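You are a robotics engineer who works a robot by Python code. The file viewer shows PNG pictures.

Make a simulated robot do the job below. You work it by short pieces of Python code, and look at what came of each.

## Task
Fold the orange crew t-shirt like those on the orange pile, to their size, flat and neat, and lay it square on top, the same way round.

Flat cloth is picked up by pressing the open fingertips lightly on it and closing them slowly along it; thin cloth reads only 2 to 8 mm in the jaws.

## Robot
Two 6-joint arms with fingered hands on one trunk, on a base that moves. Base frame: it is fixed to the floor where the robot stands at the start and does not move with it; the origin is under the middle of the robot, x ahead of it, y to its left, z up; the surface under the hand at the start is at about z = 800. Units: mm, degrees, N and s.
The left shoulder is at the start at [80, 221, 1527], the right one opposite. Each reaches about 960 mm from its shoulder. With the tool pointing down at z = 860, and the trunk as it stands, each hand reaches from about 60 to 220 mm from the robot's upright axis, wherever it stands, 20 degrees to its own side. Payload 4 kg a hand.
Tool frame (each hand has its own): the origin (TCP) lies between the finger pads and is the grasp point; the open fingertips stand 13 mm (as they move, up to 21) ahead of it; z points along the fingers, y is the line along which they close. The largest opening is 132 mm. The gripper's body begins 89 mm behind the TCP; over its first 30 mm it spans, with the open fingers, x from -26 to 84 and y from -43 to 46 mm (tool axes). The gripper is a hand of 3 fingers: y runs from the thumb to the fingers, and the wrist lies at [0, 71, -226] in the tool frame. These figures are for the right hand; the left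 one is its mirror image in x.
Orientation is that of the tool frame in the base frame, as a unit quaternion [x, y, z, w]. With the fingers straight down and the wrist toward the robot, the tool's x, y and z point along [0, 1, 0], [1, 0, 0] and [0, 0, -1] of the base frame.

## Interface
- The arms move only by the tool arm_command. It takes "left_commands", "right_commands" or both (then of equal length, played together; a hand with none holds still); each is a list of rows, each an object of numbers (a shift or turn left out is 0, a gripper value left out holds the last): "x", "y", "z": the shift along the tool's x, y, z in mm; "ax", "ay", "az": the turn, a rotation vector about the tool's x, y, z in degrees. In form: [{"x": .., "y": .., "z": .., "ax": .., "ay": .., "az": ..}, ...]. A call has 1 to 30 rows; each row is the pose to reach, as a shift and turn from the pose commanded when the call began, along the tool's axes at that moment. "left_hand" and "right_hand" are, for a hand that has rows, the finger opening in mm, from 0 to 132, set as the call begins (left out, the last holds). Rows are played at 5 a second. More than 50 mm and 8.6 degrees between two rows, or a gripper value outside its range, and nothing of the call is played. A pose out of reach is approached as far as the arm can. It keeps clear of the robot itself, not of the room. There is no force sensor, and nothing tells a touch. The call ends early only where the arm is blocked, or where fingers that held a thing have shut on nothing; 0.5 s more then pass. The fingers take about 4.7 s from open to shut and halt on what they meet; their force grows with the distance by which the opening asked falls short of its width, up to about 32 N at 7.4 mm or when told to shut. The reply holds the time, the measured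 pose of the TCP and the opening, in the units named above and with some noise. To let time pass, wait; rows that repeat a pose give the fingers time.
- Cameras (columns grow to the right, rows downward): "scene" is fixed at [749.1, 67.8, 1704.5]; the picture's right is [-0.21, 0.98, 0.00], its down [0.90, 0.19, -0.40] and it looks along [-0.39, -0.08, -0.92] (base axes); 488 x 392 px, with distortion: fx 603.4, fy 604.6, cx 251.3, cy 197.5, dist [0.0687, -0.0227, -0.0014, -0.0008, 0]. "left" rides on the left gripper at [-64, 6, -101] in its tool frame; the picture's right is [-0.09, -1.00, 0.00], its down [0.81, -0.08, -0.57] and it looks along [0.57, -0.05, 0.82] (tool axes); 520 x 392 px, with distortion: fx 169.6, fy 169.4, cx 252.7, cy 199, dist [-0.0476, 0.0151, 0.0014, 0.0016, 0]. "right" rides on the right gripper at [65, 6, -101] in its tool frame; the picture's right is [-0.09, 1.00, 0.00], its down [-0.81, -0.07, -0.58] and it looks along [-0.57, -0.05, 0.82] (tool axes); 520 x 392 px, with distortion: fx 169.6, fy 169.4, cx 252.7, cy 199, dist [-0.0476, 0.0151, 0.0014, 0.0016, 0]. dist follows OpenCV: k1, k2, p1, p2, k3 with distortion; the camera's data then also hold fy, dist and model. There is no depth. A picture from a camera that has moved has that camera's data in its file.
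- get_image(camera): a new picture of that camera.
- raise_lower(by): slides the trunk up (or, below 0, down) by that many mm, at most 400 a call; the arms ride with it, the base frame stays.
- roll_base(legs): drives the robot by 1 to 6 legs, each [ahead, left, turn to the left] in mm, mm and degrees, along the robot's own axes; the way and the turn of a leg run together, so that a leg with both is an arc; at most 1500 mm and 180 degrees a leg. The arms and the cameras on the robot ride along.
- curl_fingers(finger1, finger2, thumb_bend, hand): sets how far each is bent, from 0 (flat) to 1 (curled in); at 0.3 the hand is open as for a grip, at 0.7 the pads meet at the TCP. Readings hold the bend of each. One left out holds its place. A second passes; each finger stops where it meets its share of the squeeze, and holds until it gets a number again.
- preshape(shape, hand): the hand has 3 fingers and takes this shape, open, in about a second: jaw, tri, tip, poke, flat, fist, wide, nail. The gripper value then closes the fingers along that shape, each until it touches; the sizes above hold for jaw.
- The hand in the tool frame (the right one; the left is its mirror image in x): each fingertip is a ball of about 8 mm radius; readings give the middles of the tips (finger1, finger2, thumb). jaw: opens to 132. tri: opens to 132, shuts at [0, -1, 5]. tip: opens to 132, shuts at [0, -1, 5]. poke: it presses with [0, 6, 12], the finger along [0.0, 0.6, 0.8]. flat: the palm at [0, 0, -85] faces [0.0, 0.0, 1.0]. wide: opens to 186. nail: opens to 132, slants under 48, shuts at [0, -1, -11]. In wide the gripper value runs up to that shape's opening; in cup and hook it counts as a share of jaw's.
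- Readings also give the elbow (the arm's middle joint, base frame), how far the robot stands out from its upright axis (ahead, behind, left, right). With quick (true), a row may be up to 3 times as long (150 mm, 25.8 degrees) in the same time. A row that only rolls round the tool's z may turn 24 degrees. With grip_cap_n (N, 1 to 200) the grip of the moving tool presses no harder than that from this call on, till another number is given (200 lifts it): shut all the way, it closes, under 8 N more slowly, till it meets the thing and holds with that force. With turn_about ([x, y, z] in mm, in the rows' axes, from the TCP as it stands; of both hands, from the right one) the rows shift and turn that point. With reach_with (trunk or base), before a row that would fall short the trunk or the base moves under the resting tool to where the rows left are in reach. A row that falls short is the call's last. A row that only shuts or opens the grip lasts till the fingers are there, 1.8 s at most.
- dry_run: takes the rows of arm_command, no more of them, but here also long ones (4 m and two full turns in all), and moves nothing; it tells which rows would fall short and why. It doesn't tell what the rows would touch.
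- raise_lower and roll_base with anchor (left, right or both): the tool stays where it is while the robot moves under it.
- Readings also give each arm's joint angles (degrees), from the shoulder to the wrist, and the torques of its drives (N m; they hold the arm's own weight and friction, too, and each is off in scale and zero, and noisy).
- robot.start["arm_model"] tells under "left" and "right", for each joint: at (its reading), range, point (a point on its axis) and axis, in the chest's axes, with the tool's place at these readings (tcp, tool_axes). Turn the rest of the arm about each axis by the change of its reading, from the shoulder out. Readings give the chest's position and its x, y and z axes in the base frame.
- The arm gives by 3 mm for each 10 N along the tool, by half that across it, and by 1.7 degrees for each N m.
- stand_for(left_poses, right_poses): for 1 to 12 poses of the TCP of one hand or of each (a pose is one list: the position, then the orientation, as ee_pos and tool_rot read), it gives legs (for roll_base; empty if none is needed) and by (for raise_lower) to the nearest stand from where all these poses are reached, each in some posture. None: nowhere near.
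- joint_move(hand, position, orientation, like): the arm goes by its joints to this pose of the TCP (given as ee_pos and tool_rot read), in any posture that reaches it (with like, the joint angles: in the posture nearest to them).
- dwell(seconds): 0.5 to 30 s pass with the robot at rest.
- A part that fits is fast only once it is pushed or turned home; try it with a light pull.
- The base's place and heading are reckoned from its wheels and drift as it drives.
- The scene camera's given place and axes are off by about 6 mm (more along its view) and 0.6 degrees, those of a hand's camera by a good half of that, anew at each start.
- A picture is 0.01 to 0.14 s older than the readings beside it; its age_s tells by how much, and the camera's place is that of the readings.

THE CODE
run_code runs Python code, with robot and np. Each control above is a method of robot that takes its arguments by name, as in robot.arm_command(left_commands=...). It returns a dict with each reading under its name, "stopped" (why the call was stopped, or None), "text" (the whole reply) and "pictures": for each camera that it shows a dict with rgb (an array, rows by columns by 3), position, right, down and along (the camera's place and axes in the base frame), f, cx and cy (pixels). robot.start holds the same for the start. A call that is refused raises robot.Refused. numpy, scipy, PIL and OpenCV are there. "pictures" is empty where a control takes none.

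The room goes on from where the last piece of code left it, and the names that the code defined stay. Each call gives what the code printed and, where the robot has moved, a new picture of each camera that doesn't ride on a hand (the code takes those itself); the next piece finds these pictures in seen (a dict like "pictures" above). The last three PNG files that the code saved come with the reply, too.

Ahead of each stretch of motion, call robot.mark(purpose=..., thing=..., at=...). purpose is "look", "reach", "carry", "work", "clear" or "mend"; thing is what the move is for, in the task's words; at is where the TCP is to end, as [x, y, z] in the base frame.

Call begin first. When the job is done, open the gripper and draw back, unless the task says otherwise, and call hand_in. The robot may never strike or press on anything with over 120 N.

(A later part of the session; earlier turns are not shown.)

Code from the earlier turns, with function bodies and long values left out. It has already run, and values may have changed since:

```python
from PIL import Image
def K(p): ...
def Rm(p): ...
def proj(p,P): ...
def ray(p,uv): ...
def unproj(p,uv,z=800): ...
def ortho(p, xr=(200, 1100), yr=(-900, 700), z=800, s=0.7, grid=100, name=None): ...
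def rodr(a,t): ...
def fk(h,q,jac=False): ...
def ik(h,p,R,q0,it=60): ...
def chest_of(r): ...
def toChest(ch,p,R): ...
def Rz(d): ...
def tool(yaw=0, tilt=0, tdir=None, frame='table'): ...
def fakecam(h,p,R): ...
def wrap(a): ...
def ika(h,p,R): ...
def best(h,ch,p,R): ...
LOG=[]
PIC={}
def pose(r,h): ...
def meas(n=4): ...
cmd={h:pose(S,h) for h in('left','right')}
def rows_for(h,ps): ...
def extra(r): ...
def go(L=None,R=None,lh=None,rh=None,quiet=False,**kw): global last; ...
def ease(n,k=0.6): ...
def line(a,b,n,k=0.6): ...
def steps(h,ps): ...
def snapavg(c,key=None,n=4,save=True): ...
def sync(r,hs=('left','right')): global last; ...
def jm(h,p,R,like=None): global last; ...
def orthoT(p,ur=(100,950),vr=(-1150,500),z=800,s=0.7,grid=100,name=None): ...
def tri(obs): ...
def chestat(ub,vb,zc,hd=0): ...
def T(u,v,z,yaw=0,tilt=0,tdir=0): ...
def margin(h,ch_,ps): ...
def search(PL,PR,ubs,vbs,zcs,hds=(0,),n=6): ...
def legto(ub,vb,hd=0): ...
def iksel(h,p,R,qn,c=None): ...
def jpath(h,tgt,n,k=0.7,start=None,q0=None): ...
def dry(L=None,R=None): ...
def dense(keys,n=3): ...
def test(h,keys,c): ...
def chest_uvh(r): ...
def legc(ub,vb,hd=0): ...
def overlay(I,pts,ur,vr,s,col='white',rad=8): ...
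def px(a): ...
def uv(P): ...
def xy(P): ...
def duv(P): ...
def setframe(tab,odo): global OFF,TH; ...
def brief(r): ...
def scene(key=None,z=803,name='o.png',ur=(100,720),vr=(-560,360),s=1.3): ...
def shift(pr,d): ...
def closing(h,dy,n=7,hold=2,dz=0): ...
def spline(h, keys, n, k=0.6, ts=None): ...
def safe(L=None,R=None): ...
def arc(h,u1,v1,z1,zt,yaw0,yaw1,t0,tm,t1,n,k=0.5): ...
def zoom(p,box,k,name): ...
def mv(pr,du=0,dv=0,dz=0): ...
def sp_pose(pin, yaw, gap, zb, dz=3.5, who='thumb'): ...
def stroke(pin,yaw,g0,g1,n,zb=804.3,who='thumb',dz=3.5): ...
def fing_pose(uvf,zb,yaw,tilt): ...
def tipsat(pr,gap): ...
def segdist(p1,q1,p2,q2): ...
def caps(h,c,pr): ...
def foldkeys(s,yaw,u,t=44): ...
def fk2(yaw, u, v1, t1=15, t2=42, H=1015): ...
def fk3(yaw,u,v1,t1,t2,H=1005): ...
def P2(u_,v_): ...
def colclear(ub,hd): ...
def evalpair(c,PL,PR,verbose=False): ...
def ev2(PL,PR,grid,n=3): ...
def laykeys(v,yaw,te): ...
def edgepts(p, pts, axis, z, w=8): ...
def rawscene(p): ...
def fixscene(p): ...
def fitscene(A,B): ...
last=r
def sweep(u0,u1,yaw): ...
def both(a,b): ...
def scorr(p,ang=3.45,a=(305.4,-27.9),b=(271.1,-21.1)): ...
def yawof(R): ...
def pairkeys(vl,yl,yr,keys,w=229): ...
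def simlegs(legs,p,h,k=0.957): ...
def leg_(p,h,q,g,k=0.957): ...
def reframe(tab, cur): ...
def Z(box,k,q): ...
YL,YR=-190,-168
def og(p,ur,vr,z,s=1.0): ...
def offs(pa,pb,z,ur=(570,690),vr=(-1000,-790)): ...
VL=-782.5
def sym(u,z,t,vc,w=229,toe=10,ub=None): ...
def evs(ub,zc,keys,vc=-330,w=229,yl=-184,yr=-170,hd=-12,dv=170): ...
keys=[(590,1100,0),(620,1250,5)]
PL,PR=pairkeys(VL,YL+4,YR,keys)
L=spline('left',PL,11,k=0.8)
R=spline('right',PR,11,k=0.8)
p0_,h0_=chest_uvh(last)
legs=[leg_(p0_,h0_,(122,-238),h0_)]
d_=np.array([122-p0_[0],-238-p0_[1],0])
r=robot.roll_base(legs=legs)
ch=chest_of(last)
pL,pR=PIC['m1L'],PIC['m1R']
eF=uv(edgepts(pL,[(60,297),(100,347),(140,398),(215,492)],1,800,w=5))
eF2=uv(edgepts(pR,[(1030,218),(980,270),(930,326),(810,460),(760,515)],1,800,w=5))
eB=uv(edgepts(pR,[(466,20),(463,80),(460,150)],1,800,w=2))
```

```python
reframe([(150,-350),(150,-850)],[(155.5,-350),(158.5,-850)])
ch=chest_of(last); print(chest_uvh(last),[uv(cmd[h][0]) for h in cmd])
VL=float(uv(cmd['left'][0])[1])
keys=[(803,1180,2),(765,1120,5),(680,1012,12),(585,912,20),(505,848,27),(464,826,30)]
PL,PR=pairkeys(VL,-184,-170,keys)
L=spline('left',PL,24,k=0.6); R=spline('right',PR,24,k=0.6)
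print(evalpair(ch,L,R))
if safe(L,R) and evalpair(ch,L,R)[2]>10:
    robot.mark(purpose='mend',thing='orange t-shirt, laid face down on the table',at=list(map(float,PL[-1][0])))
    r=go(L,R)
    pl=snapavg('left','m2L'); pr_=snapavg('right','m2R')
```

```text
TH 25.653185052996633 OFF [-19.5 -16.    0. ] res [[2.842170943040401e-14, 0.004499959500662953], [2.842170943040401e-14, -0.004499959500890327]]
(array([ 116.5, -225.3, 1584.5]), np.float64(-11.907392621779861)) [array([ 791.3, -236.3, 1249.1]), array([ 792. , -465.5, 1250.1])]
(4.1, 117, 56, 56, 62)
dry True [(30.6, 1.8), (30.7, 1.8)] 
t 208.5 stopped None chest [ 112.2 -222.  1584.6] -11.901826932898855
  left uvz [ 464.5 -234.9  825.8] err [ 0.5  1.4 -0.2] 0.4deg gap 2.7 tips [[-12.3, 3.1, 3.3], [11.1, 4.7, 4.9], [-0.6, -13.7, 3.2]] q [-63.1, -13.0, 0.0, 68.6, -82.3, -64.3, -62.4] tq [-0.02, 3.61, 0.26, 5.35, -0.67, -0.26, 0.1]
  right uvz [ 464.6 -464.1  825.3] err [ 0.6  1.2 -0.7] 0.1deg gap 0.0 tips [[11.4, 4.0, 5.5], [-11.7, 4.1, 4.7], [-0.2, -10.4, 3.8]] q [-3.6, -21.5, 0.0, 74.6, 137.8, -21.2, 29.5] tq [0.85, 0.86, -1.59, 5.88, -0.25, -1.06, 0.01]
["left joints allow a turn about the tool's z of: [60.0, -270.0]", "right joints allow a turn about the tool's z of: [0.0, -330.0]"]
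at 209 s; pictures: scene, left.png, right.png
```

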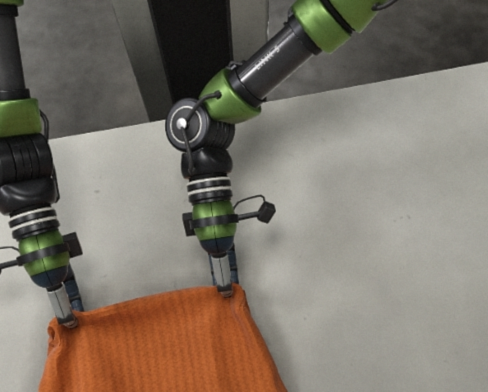

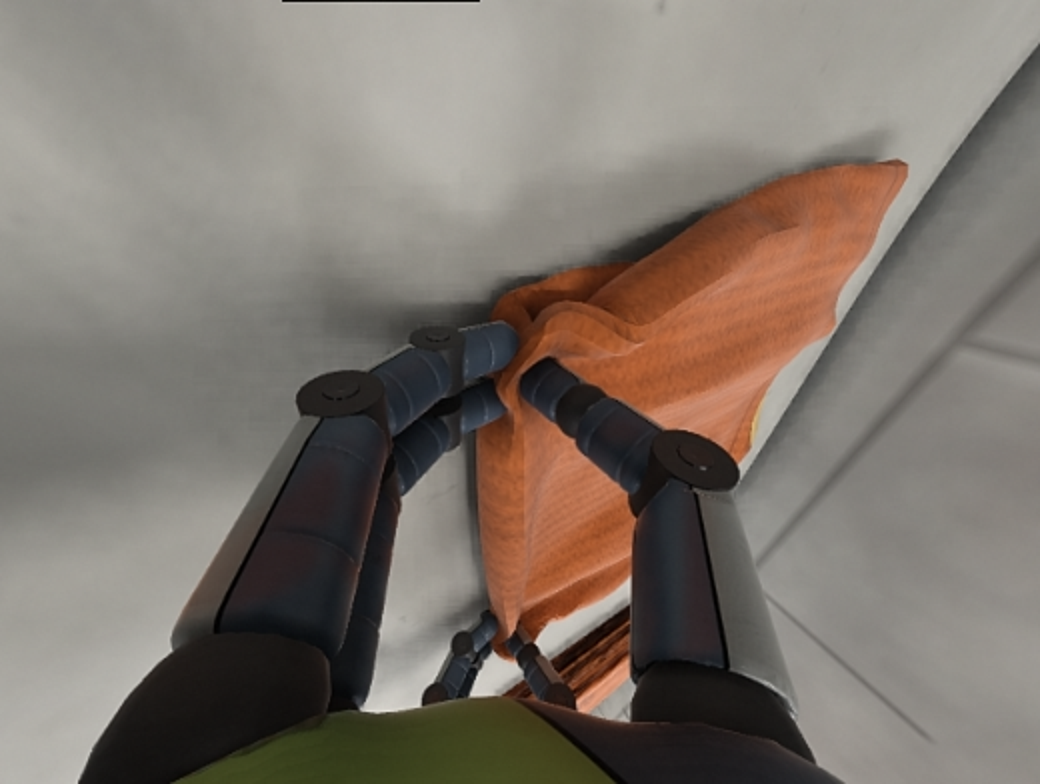

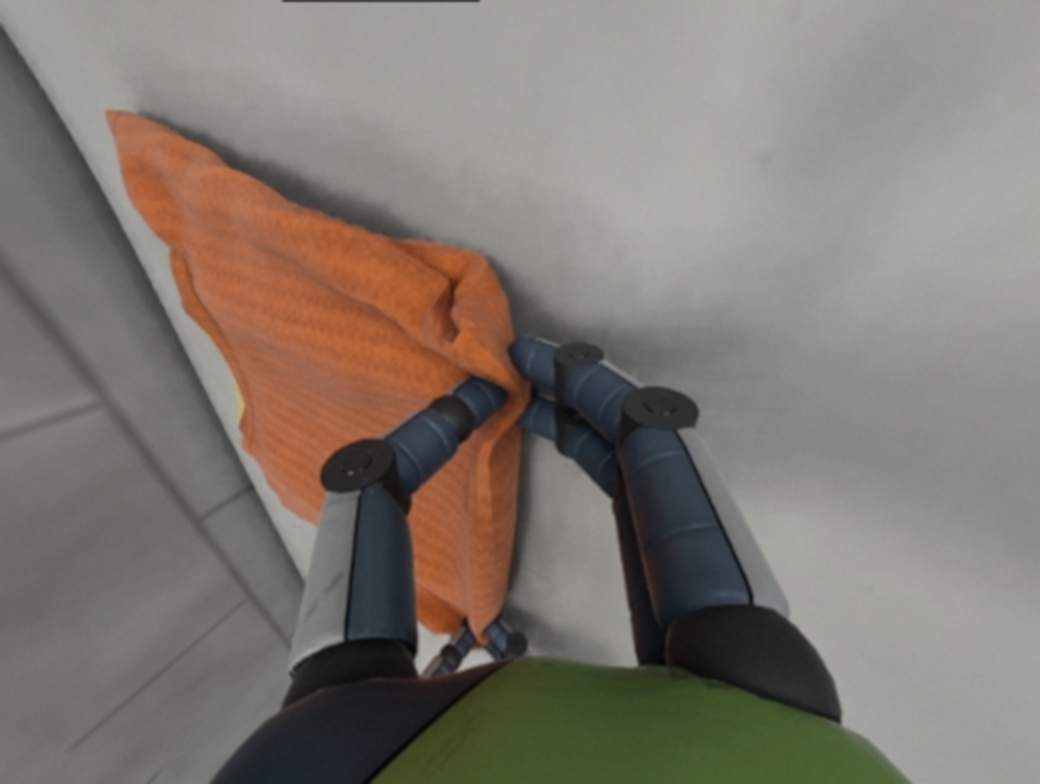

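```python
ch=chest_of(last); VC=VL-114.5
def two(u,z,t,w=229,vc=None,yl=-184,yr=-170):
    vc=VC if vc is None else vc
    return T(u,vc+w/2,z,yl,t,0),T(u,vc-w/2,z,yr,t,0)
ks=[two(452,835,30),two(462,890,24,235),two(570,1010,12,270),two(700,1130,2,310)]
L=[cmd['left']]*1+spline('left',[k[0] for k in ks],15,k=0.7); R=[cmd['right']]*1+spline('right',[k[1] for k in ks],15,k=0.7)
print(evalpair(ch,L,R))
if safe(L,R):
    robot.mark(purpose='mend',thing='orange t-shirt, let go of the fold and reach toward its hem',at=list(map(float,L[-1][0])))
    r=go(L,R,lh=30,rh=30)
    pl=snapavg('left','m3L'); pr_=snapavg('right','m3R')
```

```text
(8.8, 118, 48, 158, 62)
dry True [(39.1, 2.7), (39.1, 2.7)] 
t 213.5 stopped None chest [ 115.6 -222.7 1584.5] -11.901826932898855
  left uvz [ 701.1 -194.  1129.7] err [ 1.1  1.8 -0.3] 0.3deg gap 29.6 tips [[-11.7, 23.3, 5.3], [11.5, 24.3, 4.8], [0.4, -23.6, 3.6]] q [-11.5, 9.7, 0.0, 109.3, -13.2, -78.8, -163.0] tq [-0.35, 11.95, 0.39, 7.26, -0.3, 0.48, 0.08]
  right uvz [ 701.  -503.8 1129.6] err [ 1.   2.  -0.4] 0.2deg gap 31.5 tips [[12.0, 23.0, 5.2], [-11.9, 23.8, 4.4], [0.1, -23.8, 3.8]] q [-4.5, 18.5, 0.0, 97.1, 11.9, -75.0, 163.5] tq [0.27, 15.19, -1.73, 8.06, -0.3, 0.03, 0.07]
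["left joints allow a turn about the tool's z of: [0.0, -70.0]", "right joints allow a turn about the tool's z of: [0.0, -80.0]"]
at 213 s; pictures: scene, left.png, right.png
```

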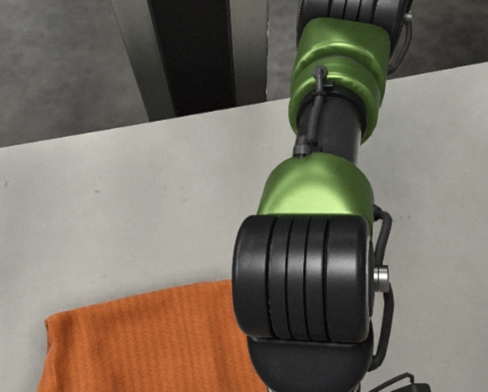

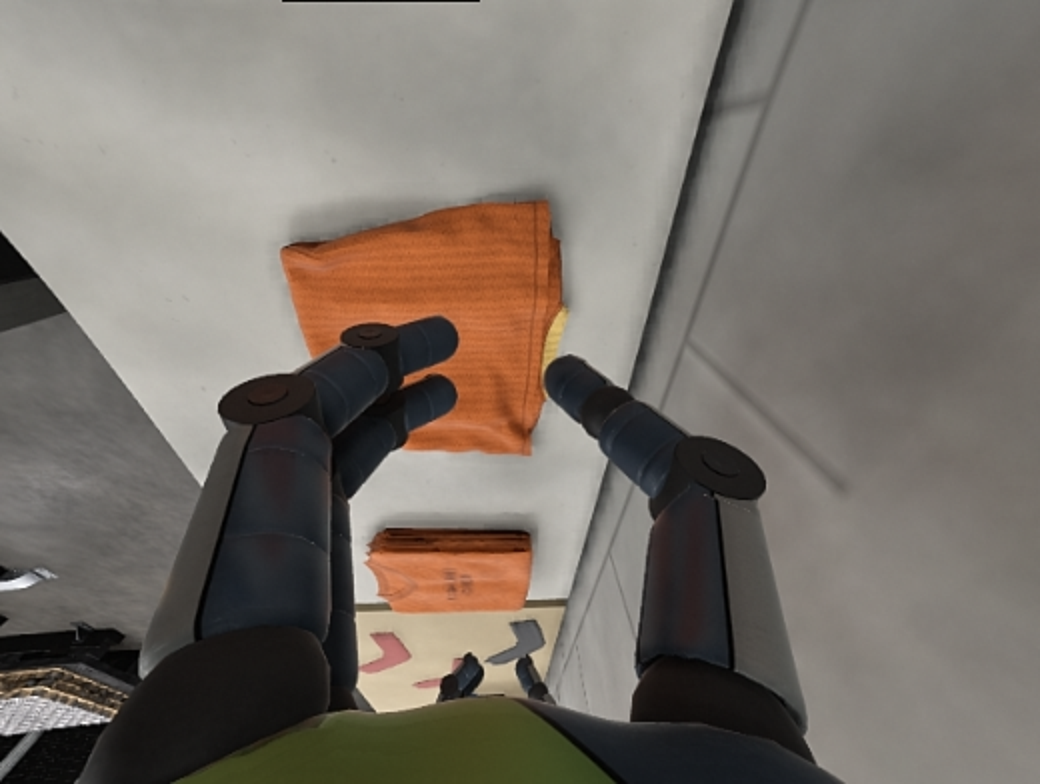

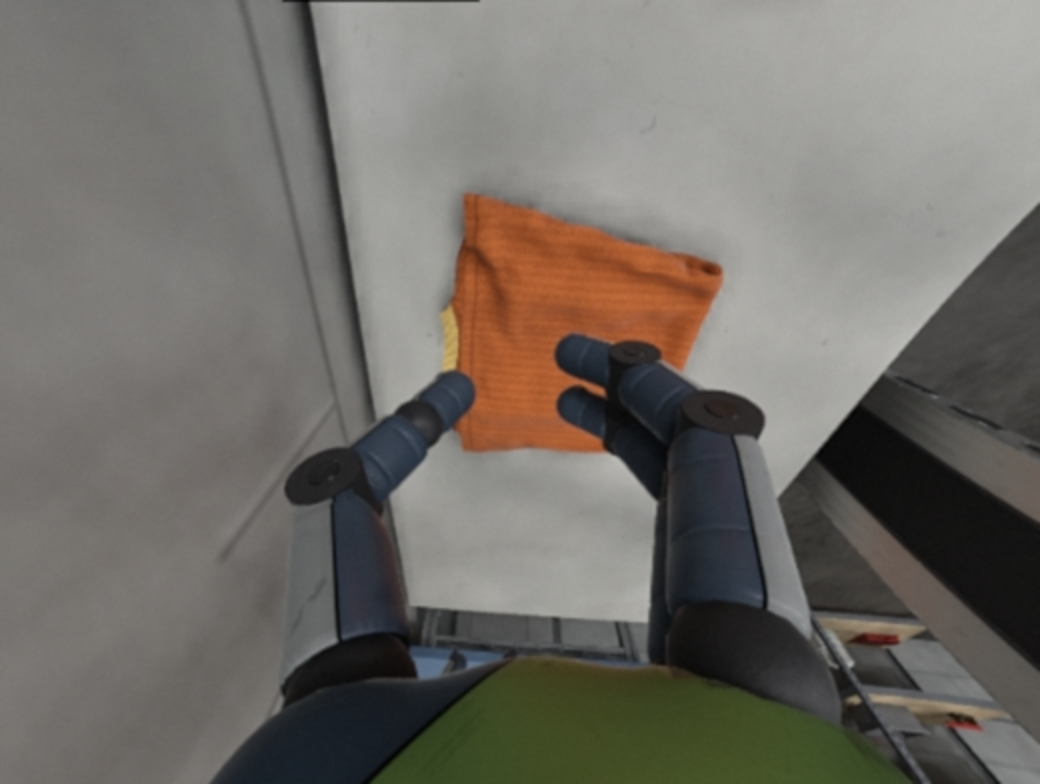

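```python
def both(kL,kR,ur,vr,z,s,name='a.png',grid=50):
    ims=[orthoT(PIC[k],ur=ur,vr=vr,z=z,s=s,grid=grid) for k in(kL,kR)]
    W,H=ims[0].size; I=Image.new('RGB',(2*W,H))
    for i,m in enumerate(ims): I.paste(m,(i*W,0))
    I.save(name)
both('m3L','m3R',(400,920),(-600,-100),818,1.1)
zoom(PIC['m3L'],(230,85,310,240),6,'b.png'); zoom(PIC['m3R'],(205,85,285,240),6,'c.png')
pL,pR=PIC['m3L'],PIC['m3R']
print('left hem corner',tri([(pL,px([(548,200)])[0]),(pR,px([(464,451)])[0])]))
print('right hem corner',tri([(pL,px([(531,456)])[0]),(pR,px([(465,193)])[0])]))
```

```text
left hem corner (array([ 755.7, -157.9,  814. ]), [np.float64(1.8), np.float64(1.8)])
right hem corner (array([ 760.5, -538.2,  815.8]), [np.float64(1.8), np.float64(1.8)])
at 213 s; pictures: a.png, b.png, c.png
```

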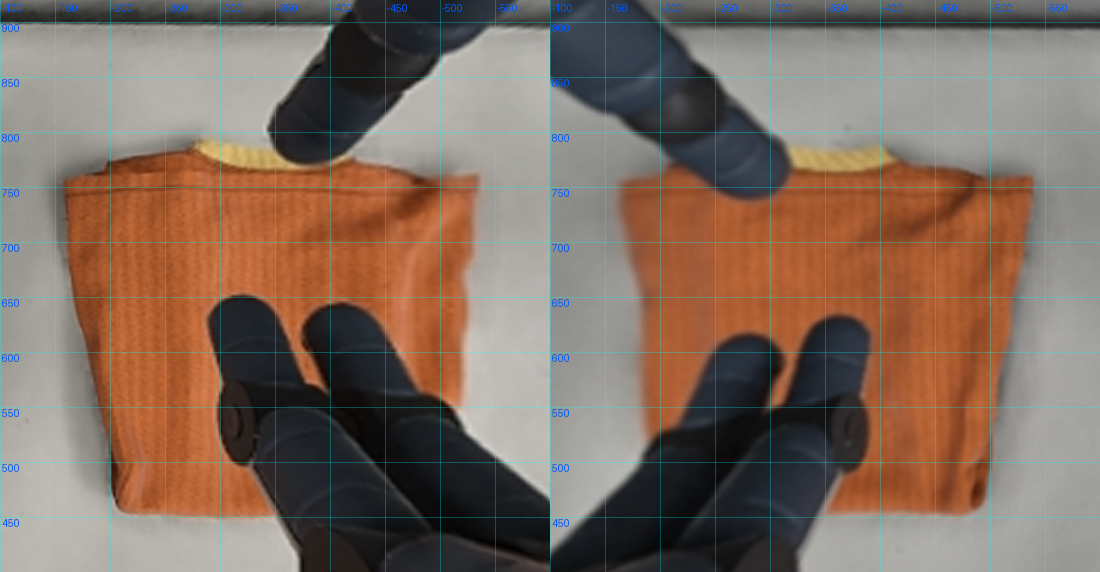

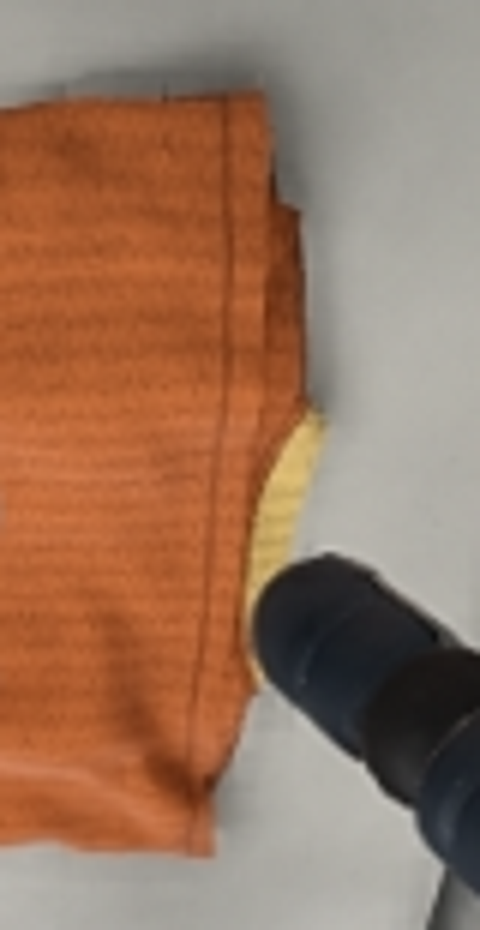

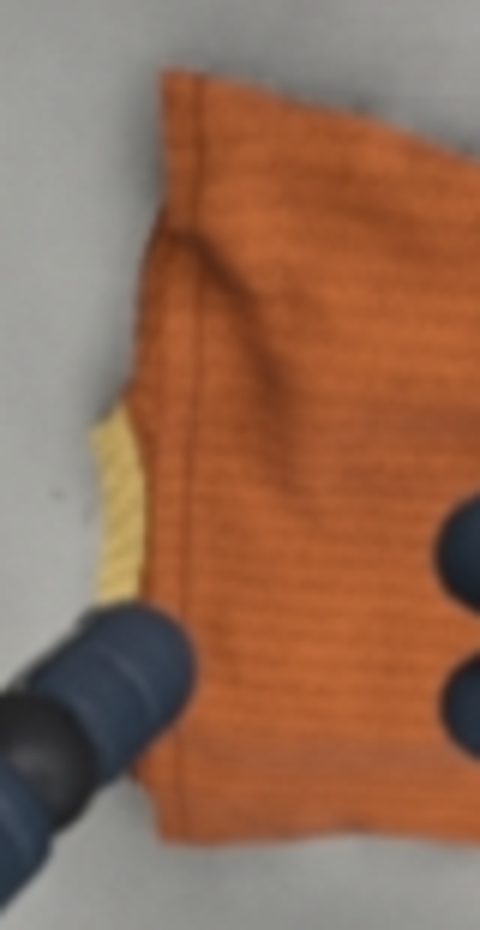

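```python
for r in LOG:
    s='%.0f '%r['time']
    for h in('left','right'):
        p,R=pose(r,h); z=R[:,2]; y=R[:,1]
        s+='| %s z=%.1f lean_y=%.0f lean_x=%.0f gap=%s '%(h[0],p[2],np.degrees(np.arcsin(y[2])),np.degrees(np.arcsin(R[2,0])),r[h+'_finger_gap'])
    if min(pose(r,'left')[0][2],pose(r,'right')[0][2])<850: print(s)
```

```text
15 | l z=815.6 lean_y=0 lean_x=0 gap=42.6 | r z=816.0 lean_y=0 lean_x=0 gap=41.8 
17 | l z=816.7 lean_y=0 lean_x=0 gap=0.0 | r z=817.2 lean_y=0 lean_x=0 gap=0.0 
22 | l z=839.7 lean_y=-5 lean_x=-6 gap=0.0 | r z=829.9 lean_y=-6 lean_x=-11 gap=0.0 
28 | l z=828.6 lean_y=13 lean_x=-21 gap=0.0 | r z=826.2 lean_y=8 lean_x=-26 gap=0.0 
36 | l z=820.1 lean_y=7 lean_x=0 gap=12.5 | r z=819.4 lean_y=6 lean_x=-0 gap=12.9 
40 | l z=818.8 lean_y=2 lean_x=0 gap=101.8 | r z=817.0 lean_y=2 lean_x=-0 gap=102.2 
48 | l z=822.9 lean_y=-0 lean_x=0 gap=31.9 | r z=817.8 lean_y=4 lean_x=-0 gap=52.8 
50 | l z=826.4 lean_y=-0 lean_x=0 gap=0.0 | r z=818.4 lean_y=4 lean_x=-0 gap=52.4 
55 | l z=972.9 lean_y=18 lean_x=-8 gap=0.0 | r z=818.0 lean_y=4 lean_x=-0 gap=95.8 
62 | l z=834.7 lean_y=39 lean_x=-20 gap=0.0 | r z=817.9 lean_y=4 lean_x=-0 gap=96.1 
64 | l z=834.5 lean_y=39 lean_x=-20 gap=0.0 | r z=818.4 lean_y=0 lean_x=0 gap=97.7 
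81 | l z=815.9 lean_y=1 lean_x=-1 gap=22.4 | r z=816.2 lean_y=1 lean_x=-0 gap=22.4 
83 | l z=816.9 lean_y=1 lean_x=-1 gap=0.0 | r z=816.6 lean_y=2 lean_x=-0 gap=0.0 
85 | l z=855.5 lean_y=-4 lean_x=2 gap=0.0 | r z=837.5 lean_y=-4 lean_x=2 gap=0.0 
92 | l z=837.2 lean_y=-38 lean_x=22 gap=0.0 | r z=832.3 lean_y=-43 lean_x=15 gap=0.0 
92 | l z=837.1 lean_y=-38 lean_x=22 gap=0.0 | r z=832.4 lean_y=-43 lean_x=15 gap=0.0 
109 | l z=818.4 lean_y=0 lean_x=0 gap=27.7 | r z=818.8 lean_y=0 lean_x=0 gap=27.7 
111 | l z=819.1 lean_y=0 lean_x=0 gap=0.0 | r z=818.9 lean_y=0 lean_x=0 gap=0.0 
133 | l z=843.5 lean_y=38 lean_x=10 gap=0.0 | r z=843.3 lean_y=40 lean_x=-1 gap=0.0 
146 | l z=846.8 lean_y=46 lean_x=10 gap=0.0 | r z=846.9 lean_y=43 lean_x=1 gap=0.0 
165 | l z=818.8 lean_y=-11 lean_x=0 gap=29.6 | r z=819.5 lean_y=-11 lean_x=0 gap=29.6 
167 | l z=820.9 lean_y=-11 lean_x=0 gap=3.0 | r z=820.8 lean_y=-11 lean_x=0 gap=0.0 
208 | l z=825.8 lean_y=-30 lean_x=-2 gap=2.7 | r z=825.3 lean_y=-30 lean_x=5 gap=0.0 
at 213 s; pictures: none, as the robot has not moved
```

```python
ims=[orthoT(PIC[k],ur=(-1400,200),vr=(-1400,600),z=0,s=0.26,grid=200) for k in('k1L','k1R','m3R','atR')]
W,H=ims[0].size; I=Image.new('RGB',(2*W,2*H))
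for i,m in enumerate(ims): I.paste(m,((i%2)*W,(i//2)*H))
I.save('a.png')
evs(116,1385,[(747,818,-10),(715,900,-8),(660,985,0)],vc=-348,w=339,dv=125)
evs(-250,1385,[(294,985,0),(215,905,18),(160,832,35),(160,832,45),(230,825,0),(330,825,0)],vc=-348,w=339,dv=125)
evs(-250,1385,[(230,825,0),(330,825,0),(230,825,20)],vc=-348,w=170,dv=125)
```

```text
stand 116 1385 -12 125 col 75
   (747, 818, -10) (6.5, 226, 254, 91, 65) (604, 6) (667, 12, [-5, 33, 0, 57, 12, -61, 160])
   (715, 900, -8) (6.0, 226, 231, 126, 148) (529, 6) (595, 9, [-4, 26, 0, 81, 11, -77, 163])
   (660, 985, 0) (6.6, 226, 192, 195, 160) (422, 7) (485, 8, [-3, 18, 0, 108, 12, -87, 164])
stand -250 1385 -12 125 col 441
   (294, 985, 0) (6.6, 226, 192, 561, 160) (422, 7) (485, 8, [-3, 18, 0, 108, 12, -87, 164])
   (215, 905, 18) (19.3, 227, 90, 655, 148) (386, 19) (423, 20, [2, -9, 0, 121, 22, -57, 152])
   (160, 832, 35) (31.5, 219, 22, 718, 63) (448, 32) (459, 34, [9, -26, 0, 113, 64, -30, 105])
   (160, 832, 45) (35.1, 216, 13, 722, 52) (475, 35) (481, 38, [11, -28, 0, 108, 97, -30, 72])
   (230, 825, 0) (14.7, 227, 105, 625, 74) (467, 17) (513, 15, [-1, 1, 0, 101, 15, -65, 157])
   (330, 825, 0) (10.8, 227, 175, 525, 74) (535, 11) (592, 14, [-3, 16, 0, 82, 14, -60, 158])
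stand -250 1385 -12 125 col 441
   (230, 825, 0) (1.3, 58, 132, 625, 74) (501, 29) (508, 1, [-14, 0, 0, 103, 6, -63, 171])
   (330, 825, 0) (2.2, 58, 197, 525, 74) (565, 22) (587, 2, [-13, 16, 0, 83, 7, -59, 170])
   (230, 825, 20) (5.2, 58, 95, 641, 68) (491, 41) (484, 5, [-14, -11, 0, 108, 8, -37, 167])
at 213 s; pictures: a.png
```

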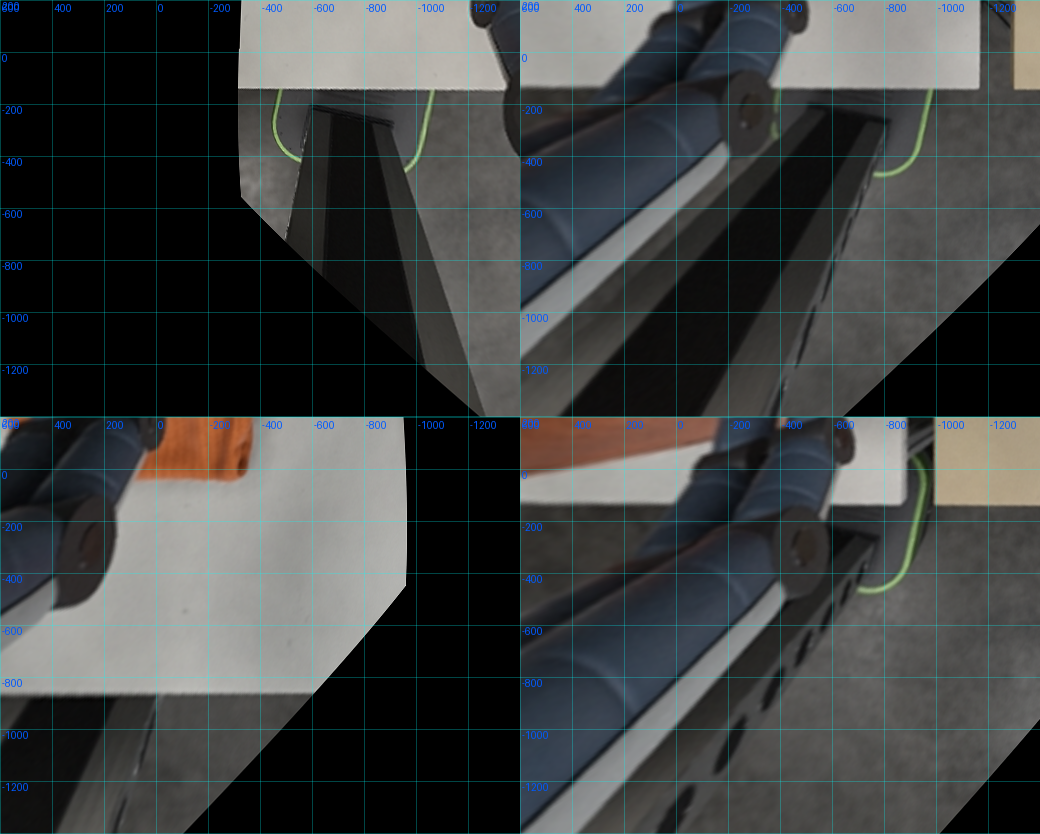

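```python
robot.mark(purpose='mend',thing='orange t-shirt, hem corners',at=list(map(float,cmd['left'][0]+[0,0,-200])))
r=robot.raise_lower(by=-200); sync(r); ch=chest_of(last); brief(r)
pl=snapavg('left','m4L'); pr_=snapavg('right','m4R')
both('m4L','m4R',(620,860),(-580,-120),814,1.15)
```

```text
t 216.3 stopped None chest [ 115.3 -222.5 1384.7] -11.901826932898855
  left uvz [ 701.4 -194.1  930.8] err [0. 0. 0.] 0.0deg gap 29.6 tips [[-11.7, 23.3, 5.3], [11.5, 24.3, 4.8], [0.4, -23.6, 3.6]] q [-11.5, 9.8, 0.0, 109.3, -13.2, -78.8, -163.0] tq [-0.76, 11.95, 0.04, 7.59, -0.15, 0.59, 0.11]
  right uvz [ 701.1 -504.3  930.7] err [0. 0. 0.] 0.0deg gap 31.5 tips [[12.0, 23.0, 5.2], [-11.9, 23.8, 4.4], [0.1, -23.8, 3.8]] q [-4.5, 18.5, 0.0, 97.1, 11.9, -75.1, 163.4] tq [0.03, 15.42, -1.7, 7.91, -0.39, 0.03, 0.06]
at 216 s; pictures: scene, left.png, right.png, a.png
```

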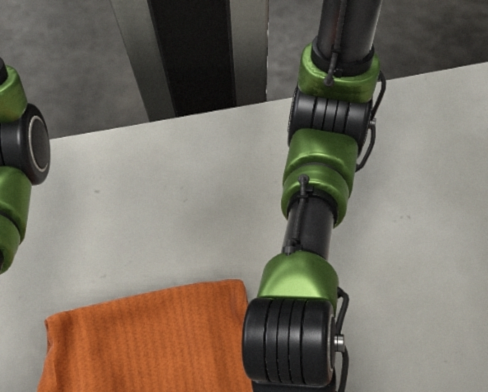

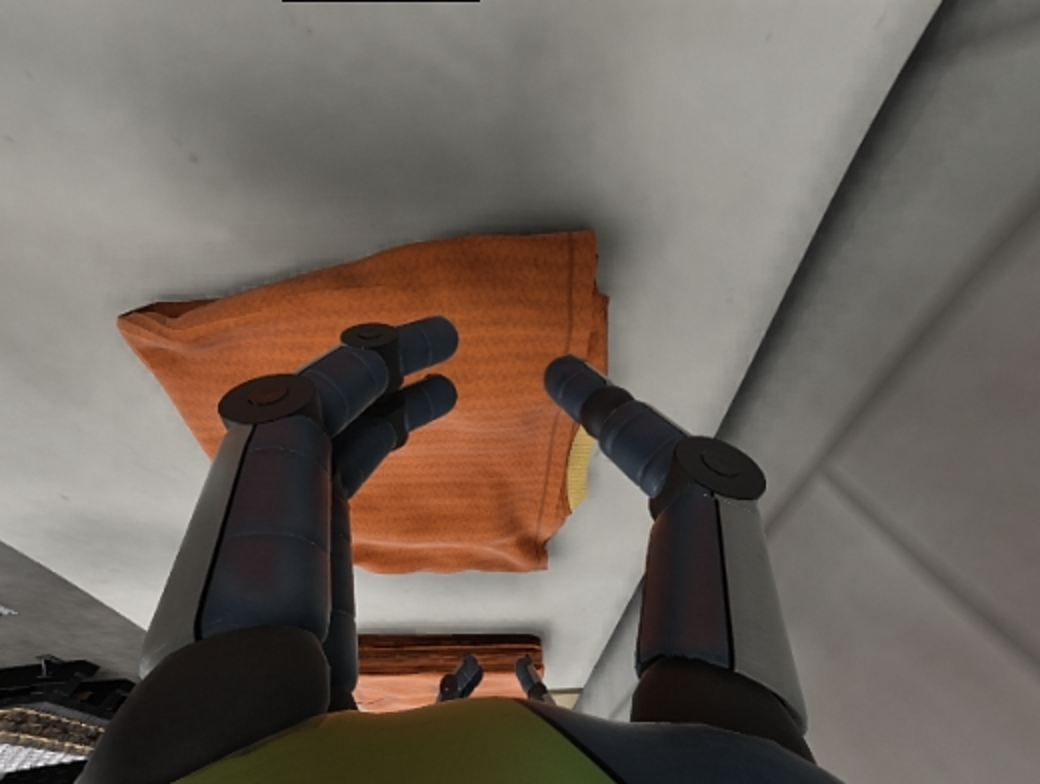

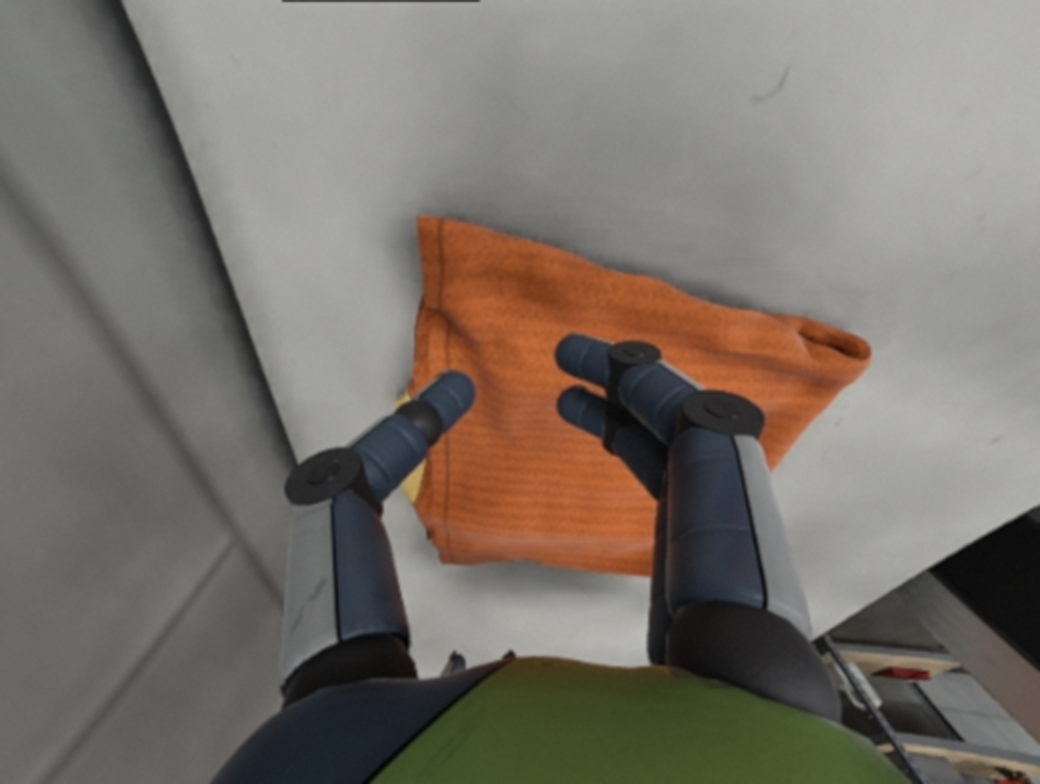

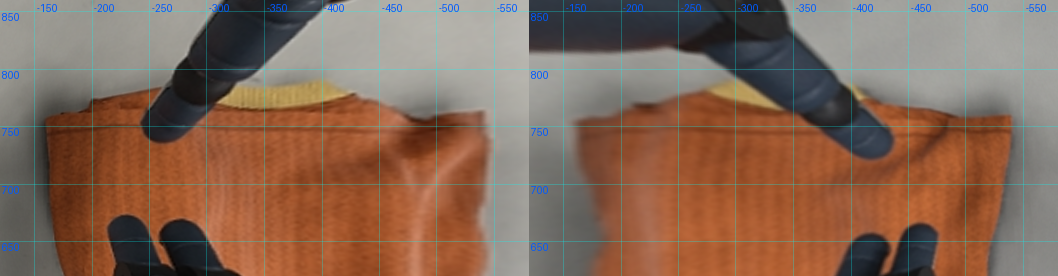

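```python
gL=T(752.5,-177,816.3,-180,-10,0); gR=T(749,-523,816.3,-170,-10,0)
L=spline('left',[mv(gL,0,0,35),gL],9,k=0.9); R=spline('right',[mv(gR,0,0,35),gR],9,k=0.9)
print(evalpair(ch,L,R)); print(tipsat(gL,24),tipsat(gR,24))
if safe(L,R):
    robot.mark(purpose='mend',thing='orange t-shirt, hem corners',at=list(map(float,gL[0])))
    r=go(L,R,lh=24,rh=24)
    pl=snapavg('left','m5L'); pr_=snapavg('right','m5R')
```

```text
(8.2, 201, 205, 85, 64)
[[ 731.4 -189.   814.9]
 [ 731.4 -165.   814.9]
 [ 772.5 -177.   808.7]] [[ 730.3 -538.4  814.5]
 [ 726.2 -514.7  815.2]
 [ 768.7 -519.4  808.8]]
dry True [(20.7, 2.5), (20.5, 2.4)] 
t 218.5 stopped None chest [ 114.6 -222.2 1385.2] -11.896261508624258
  left uvz [ 752.8 -176.8  817.7] err [0.3 0.2 1.4] 0.3deg gap 24.3 tips [[-12.5, 20.0, 5.1], [12.1, 20.0, 4.5], [-0.5, -19.8, 4.3]] q [-5.8, 20.0, 0.0, 77.6, -9.4, -68.8, -161.0] tq [-0.79, 11.64, 0.26, 5.44, 0.0, -0.01, 0.13]
  right uvz [ 749.2 -522.6  818. ] err [0.2 0.4 1.7] 0.2deg gap 23.9 tips [[12.4, 19.9, 4.8], [-11.9, 20.2, 4.5], [0.3, -20.0, 3.7]] q [-4.0, 33.0, 0.0, 57.0, 11.3, -61.7, 159.9] tq [0.33, 17.04, -1.78, 6.34, -0.32, -0.34, 0.05]
["left joints allow a turn about the tool's z of: [10.0, -120.0]", "right joints allow a turn about the tool's z of: [10.0, -60.0]"]
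at 219 s; pictures: scene, left.png, right.png
```

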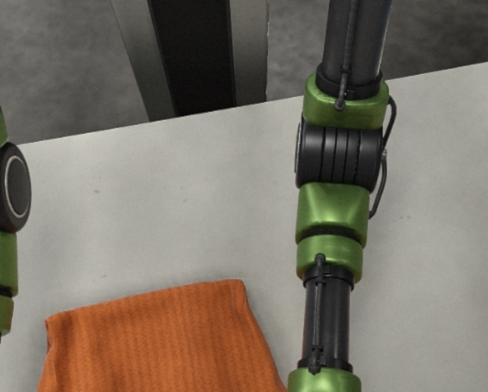

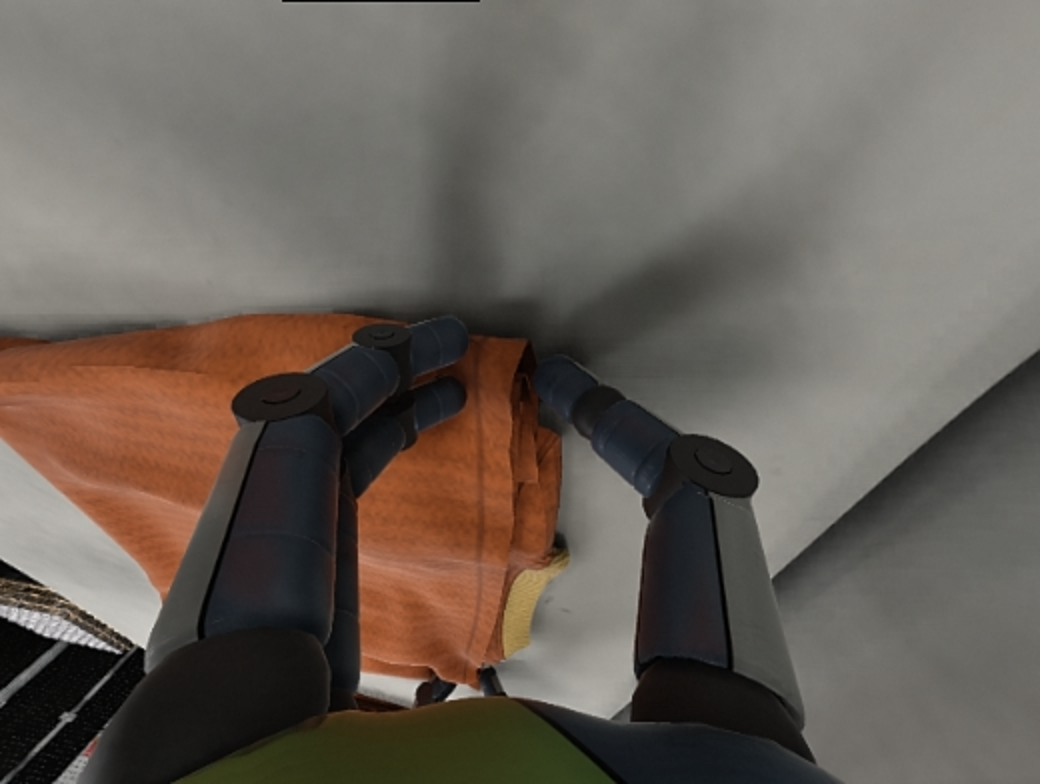

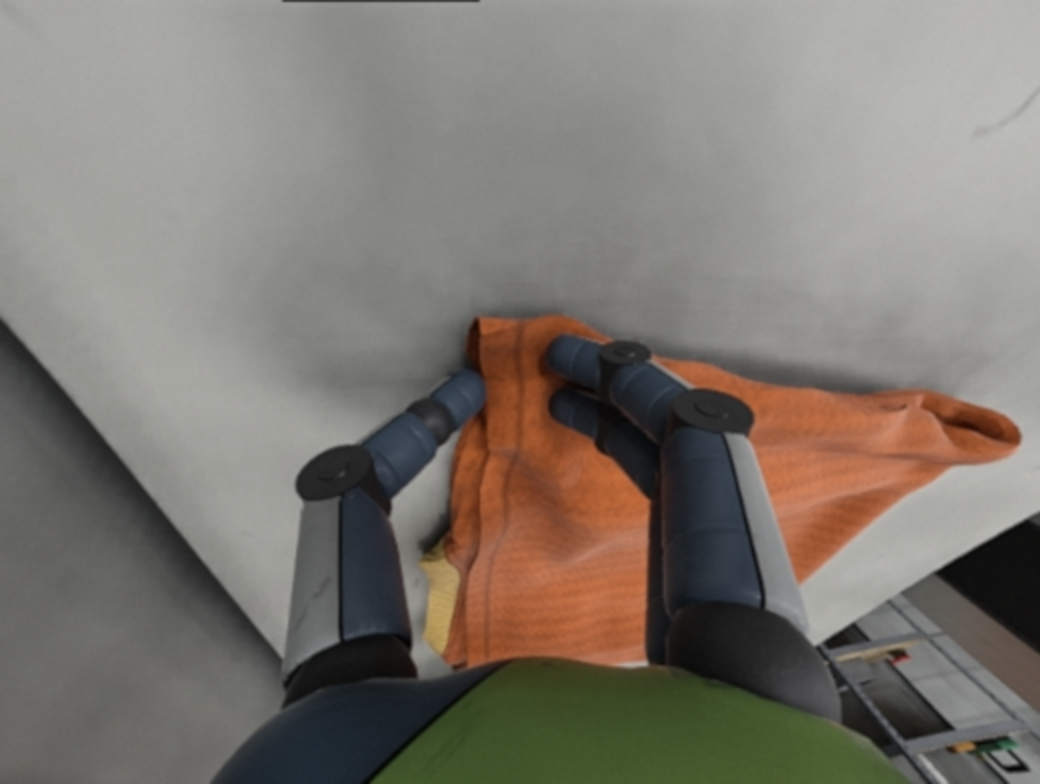

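```python
r=go(closing('left',5,4,2),closing('right',5,4,2),lh=0,rh=0,grip_cap_n=15)
pl=snapavg('left','m6L'); pr_=snapavg('right','m6R')
```

```text
t 220.4 stopped None chest [ 114.3 -222.4 1384.9] -11.896261508624258
  left uvz [ 747.  -177.   817.1] err [-0.6 -0.  -0.1] 0.1deg gap 0.0 tips [[-11.0, 4.8, 6.2], [12.6, 7.6, 5.9], [0.6, -6.4, 4.0]] q [-5.9, 19.2, 0.0, 78.7, -9.3, -69.2, -161.0] tq [-0.67, 13.01, 0.06, 6.15, -0.2, 0.54, 0.17]
  right uvz [ 744.5 -523.9  818.1] err [ 0.3 -0.   0.9] 0.2deg gap 0.0 tips [[11.8, 7.5, 7.1], [-12.0, 8.2, 6.7], [-0.2, -8.7, 4.8]] q [-3.9, 32.2, 0.0, 58.5, 11.3, -62.4, 159.9] tq [-0.01, 17.0, -1.85, 6.83, -0.39, -0.14, 0.09]
["left joints allow a turn about the tool's z of: [10.0, -120.0]", "right joints allow a turn about the tool's z of: [10.0, -60.0]"]
at 220 s; pictures: scene, left.png, right.png
```

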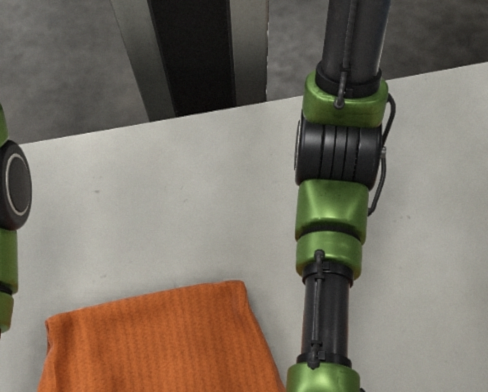

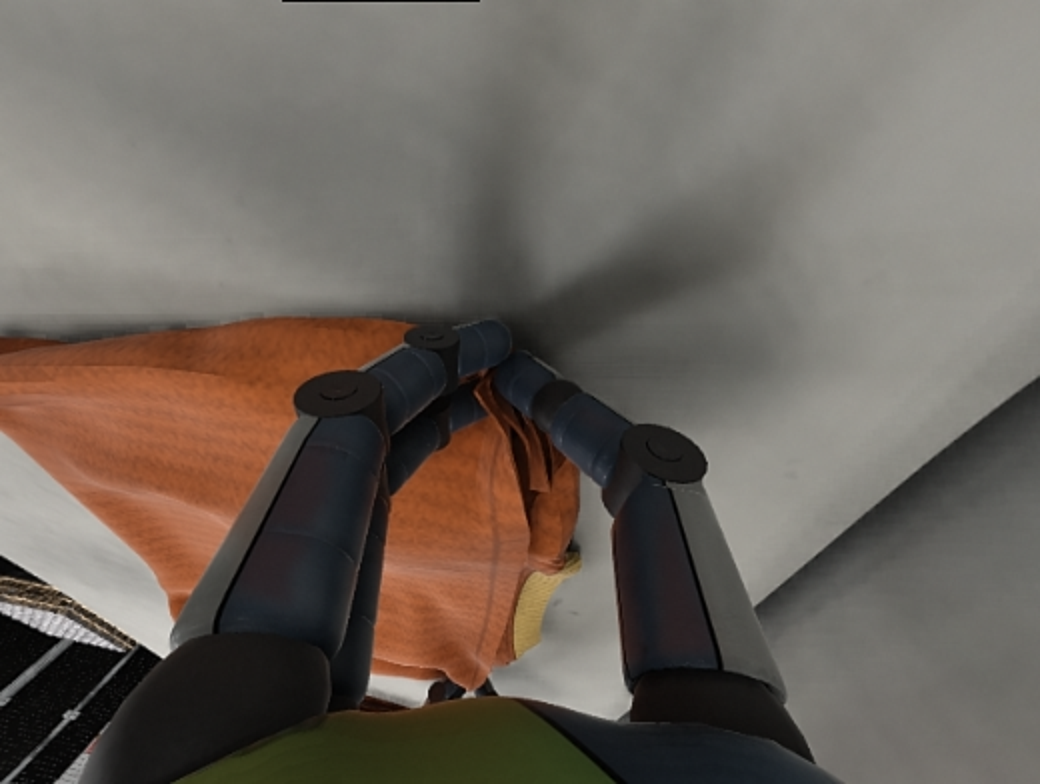

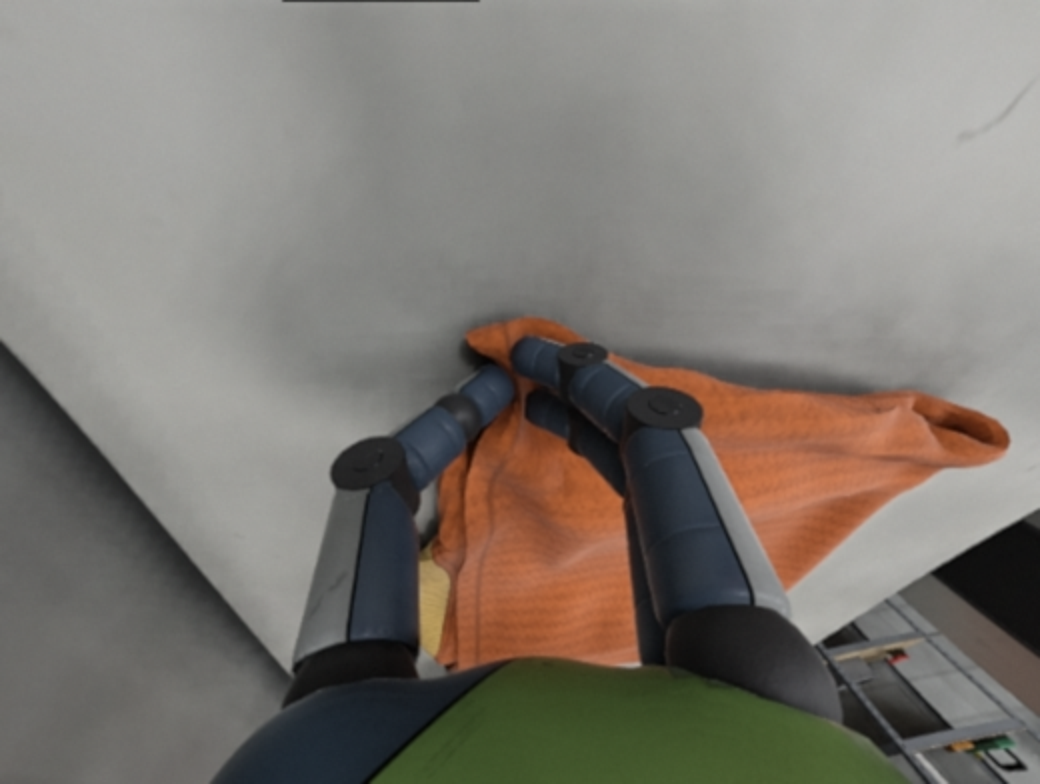

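```python
VC=-350.5; WH=347
ks=[two(725,885,-10,WH,yl=-180),two(660,985,-3,WH,yl=-180)]
L=spline('left',[k[0] for k in ks],10,k=0.8); R=spline('right',[k[1] for k in ks],10,k=0.8)
print(evalpair(ch,L,R))
if safe(L,R):
    robot.mark(purpose='mend',thing='orange t-shirt, hem half opened again',at=list(map(float,L[-1][0])))
    r=go(L,R)
    pl=snapavg('left','m7L'); pr_=snapavg('right','m7R')
```

```text
(8.0, 229, 206, 93, 74)
dry True [(26.3, 1.4), (26.0, 1.4)] 
t 223.1 stopped None chest [ 115.  -222.6 1384.9] -11.901826932898855
  left uvz [ 659.5 -177.1  984.1] err [-0.5 -0.1 -0.9] 0.2deg gap 0.0 tips [[-11.0, 4.8, 6.2], [12.0, 7.0, 6.5], [0.6, -6.4, 4.0]] q [-11.2, 10.9, 0.0, 119.1, -13.9, -95.1, -162.4] tq [-0.67, 11.41, 0.42, 6.83, -0.2, 0.46, 0.14]
  right uvz [ 659.4 -523.3  983.9] err [-0.6  0.7 -1.1] 0.2deg gap 0.0 tips [[11.8, 7.5, 7.1], [-12.0, 8.2, 6.7], [-0.2, -8.7, 4.8]] q [-1.8, 19.8, 0.0, 106.0, 12.3, -90.7, 164.3] tq [0.56, 15.56, -1.91, 7.57, -0.36, -0.07, 0.07]
["left joints allow a turn about the tool's z of: [10.0, -50.0]", "right joints allow a turn about the tool's z of: [0.0, -60.0]"]
at 224 s; pictures: scene, left.png, right.png
```

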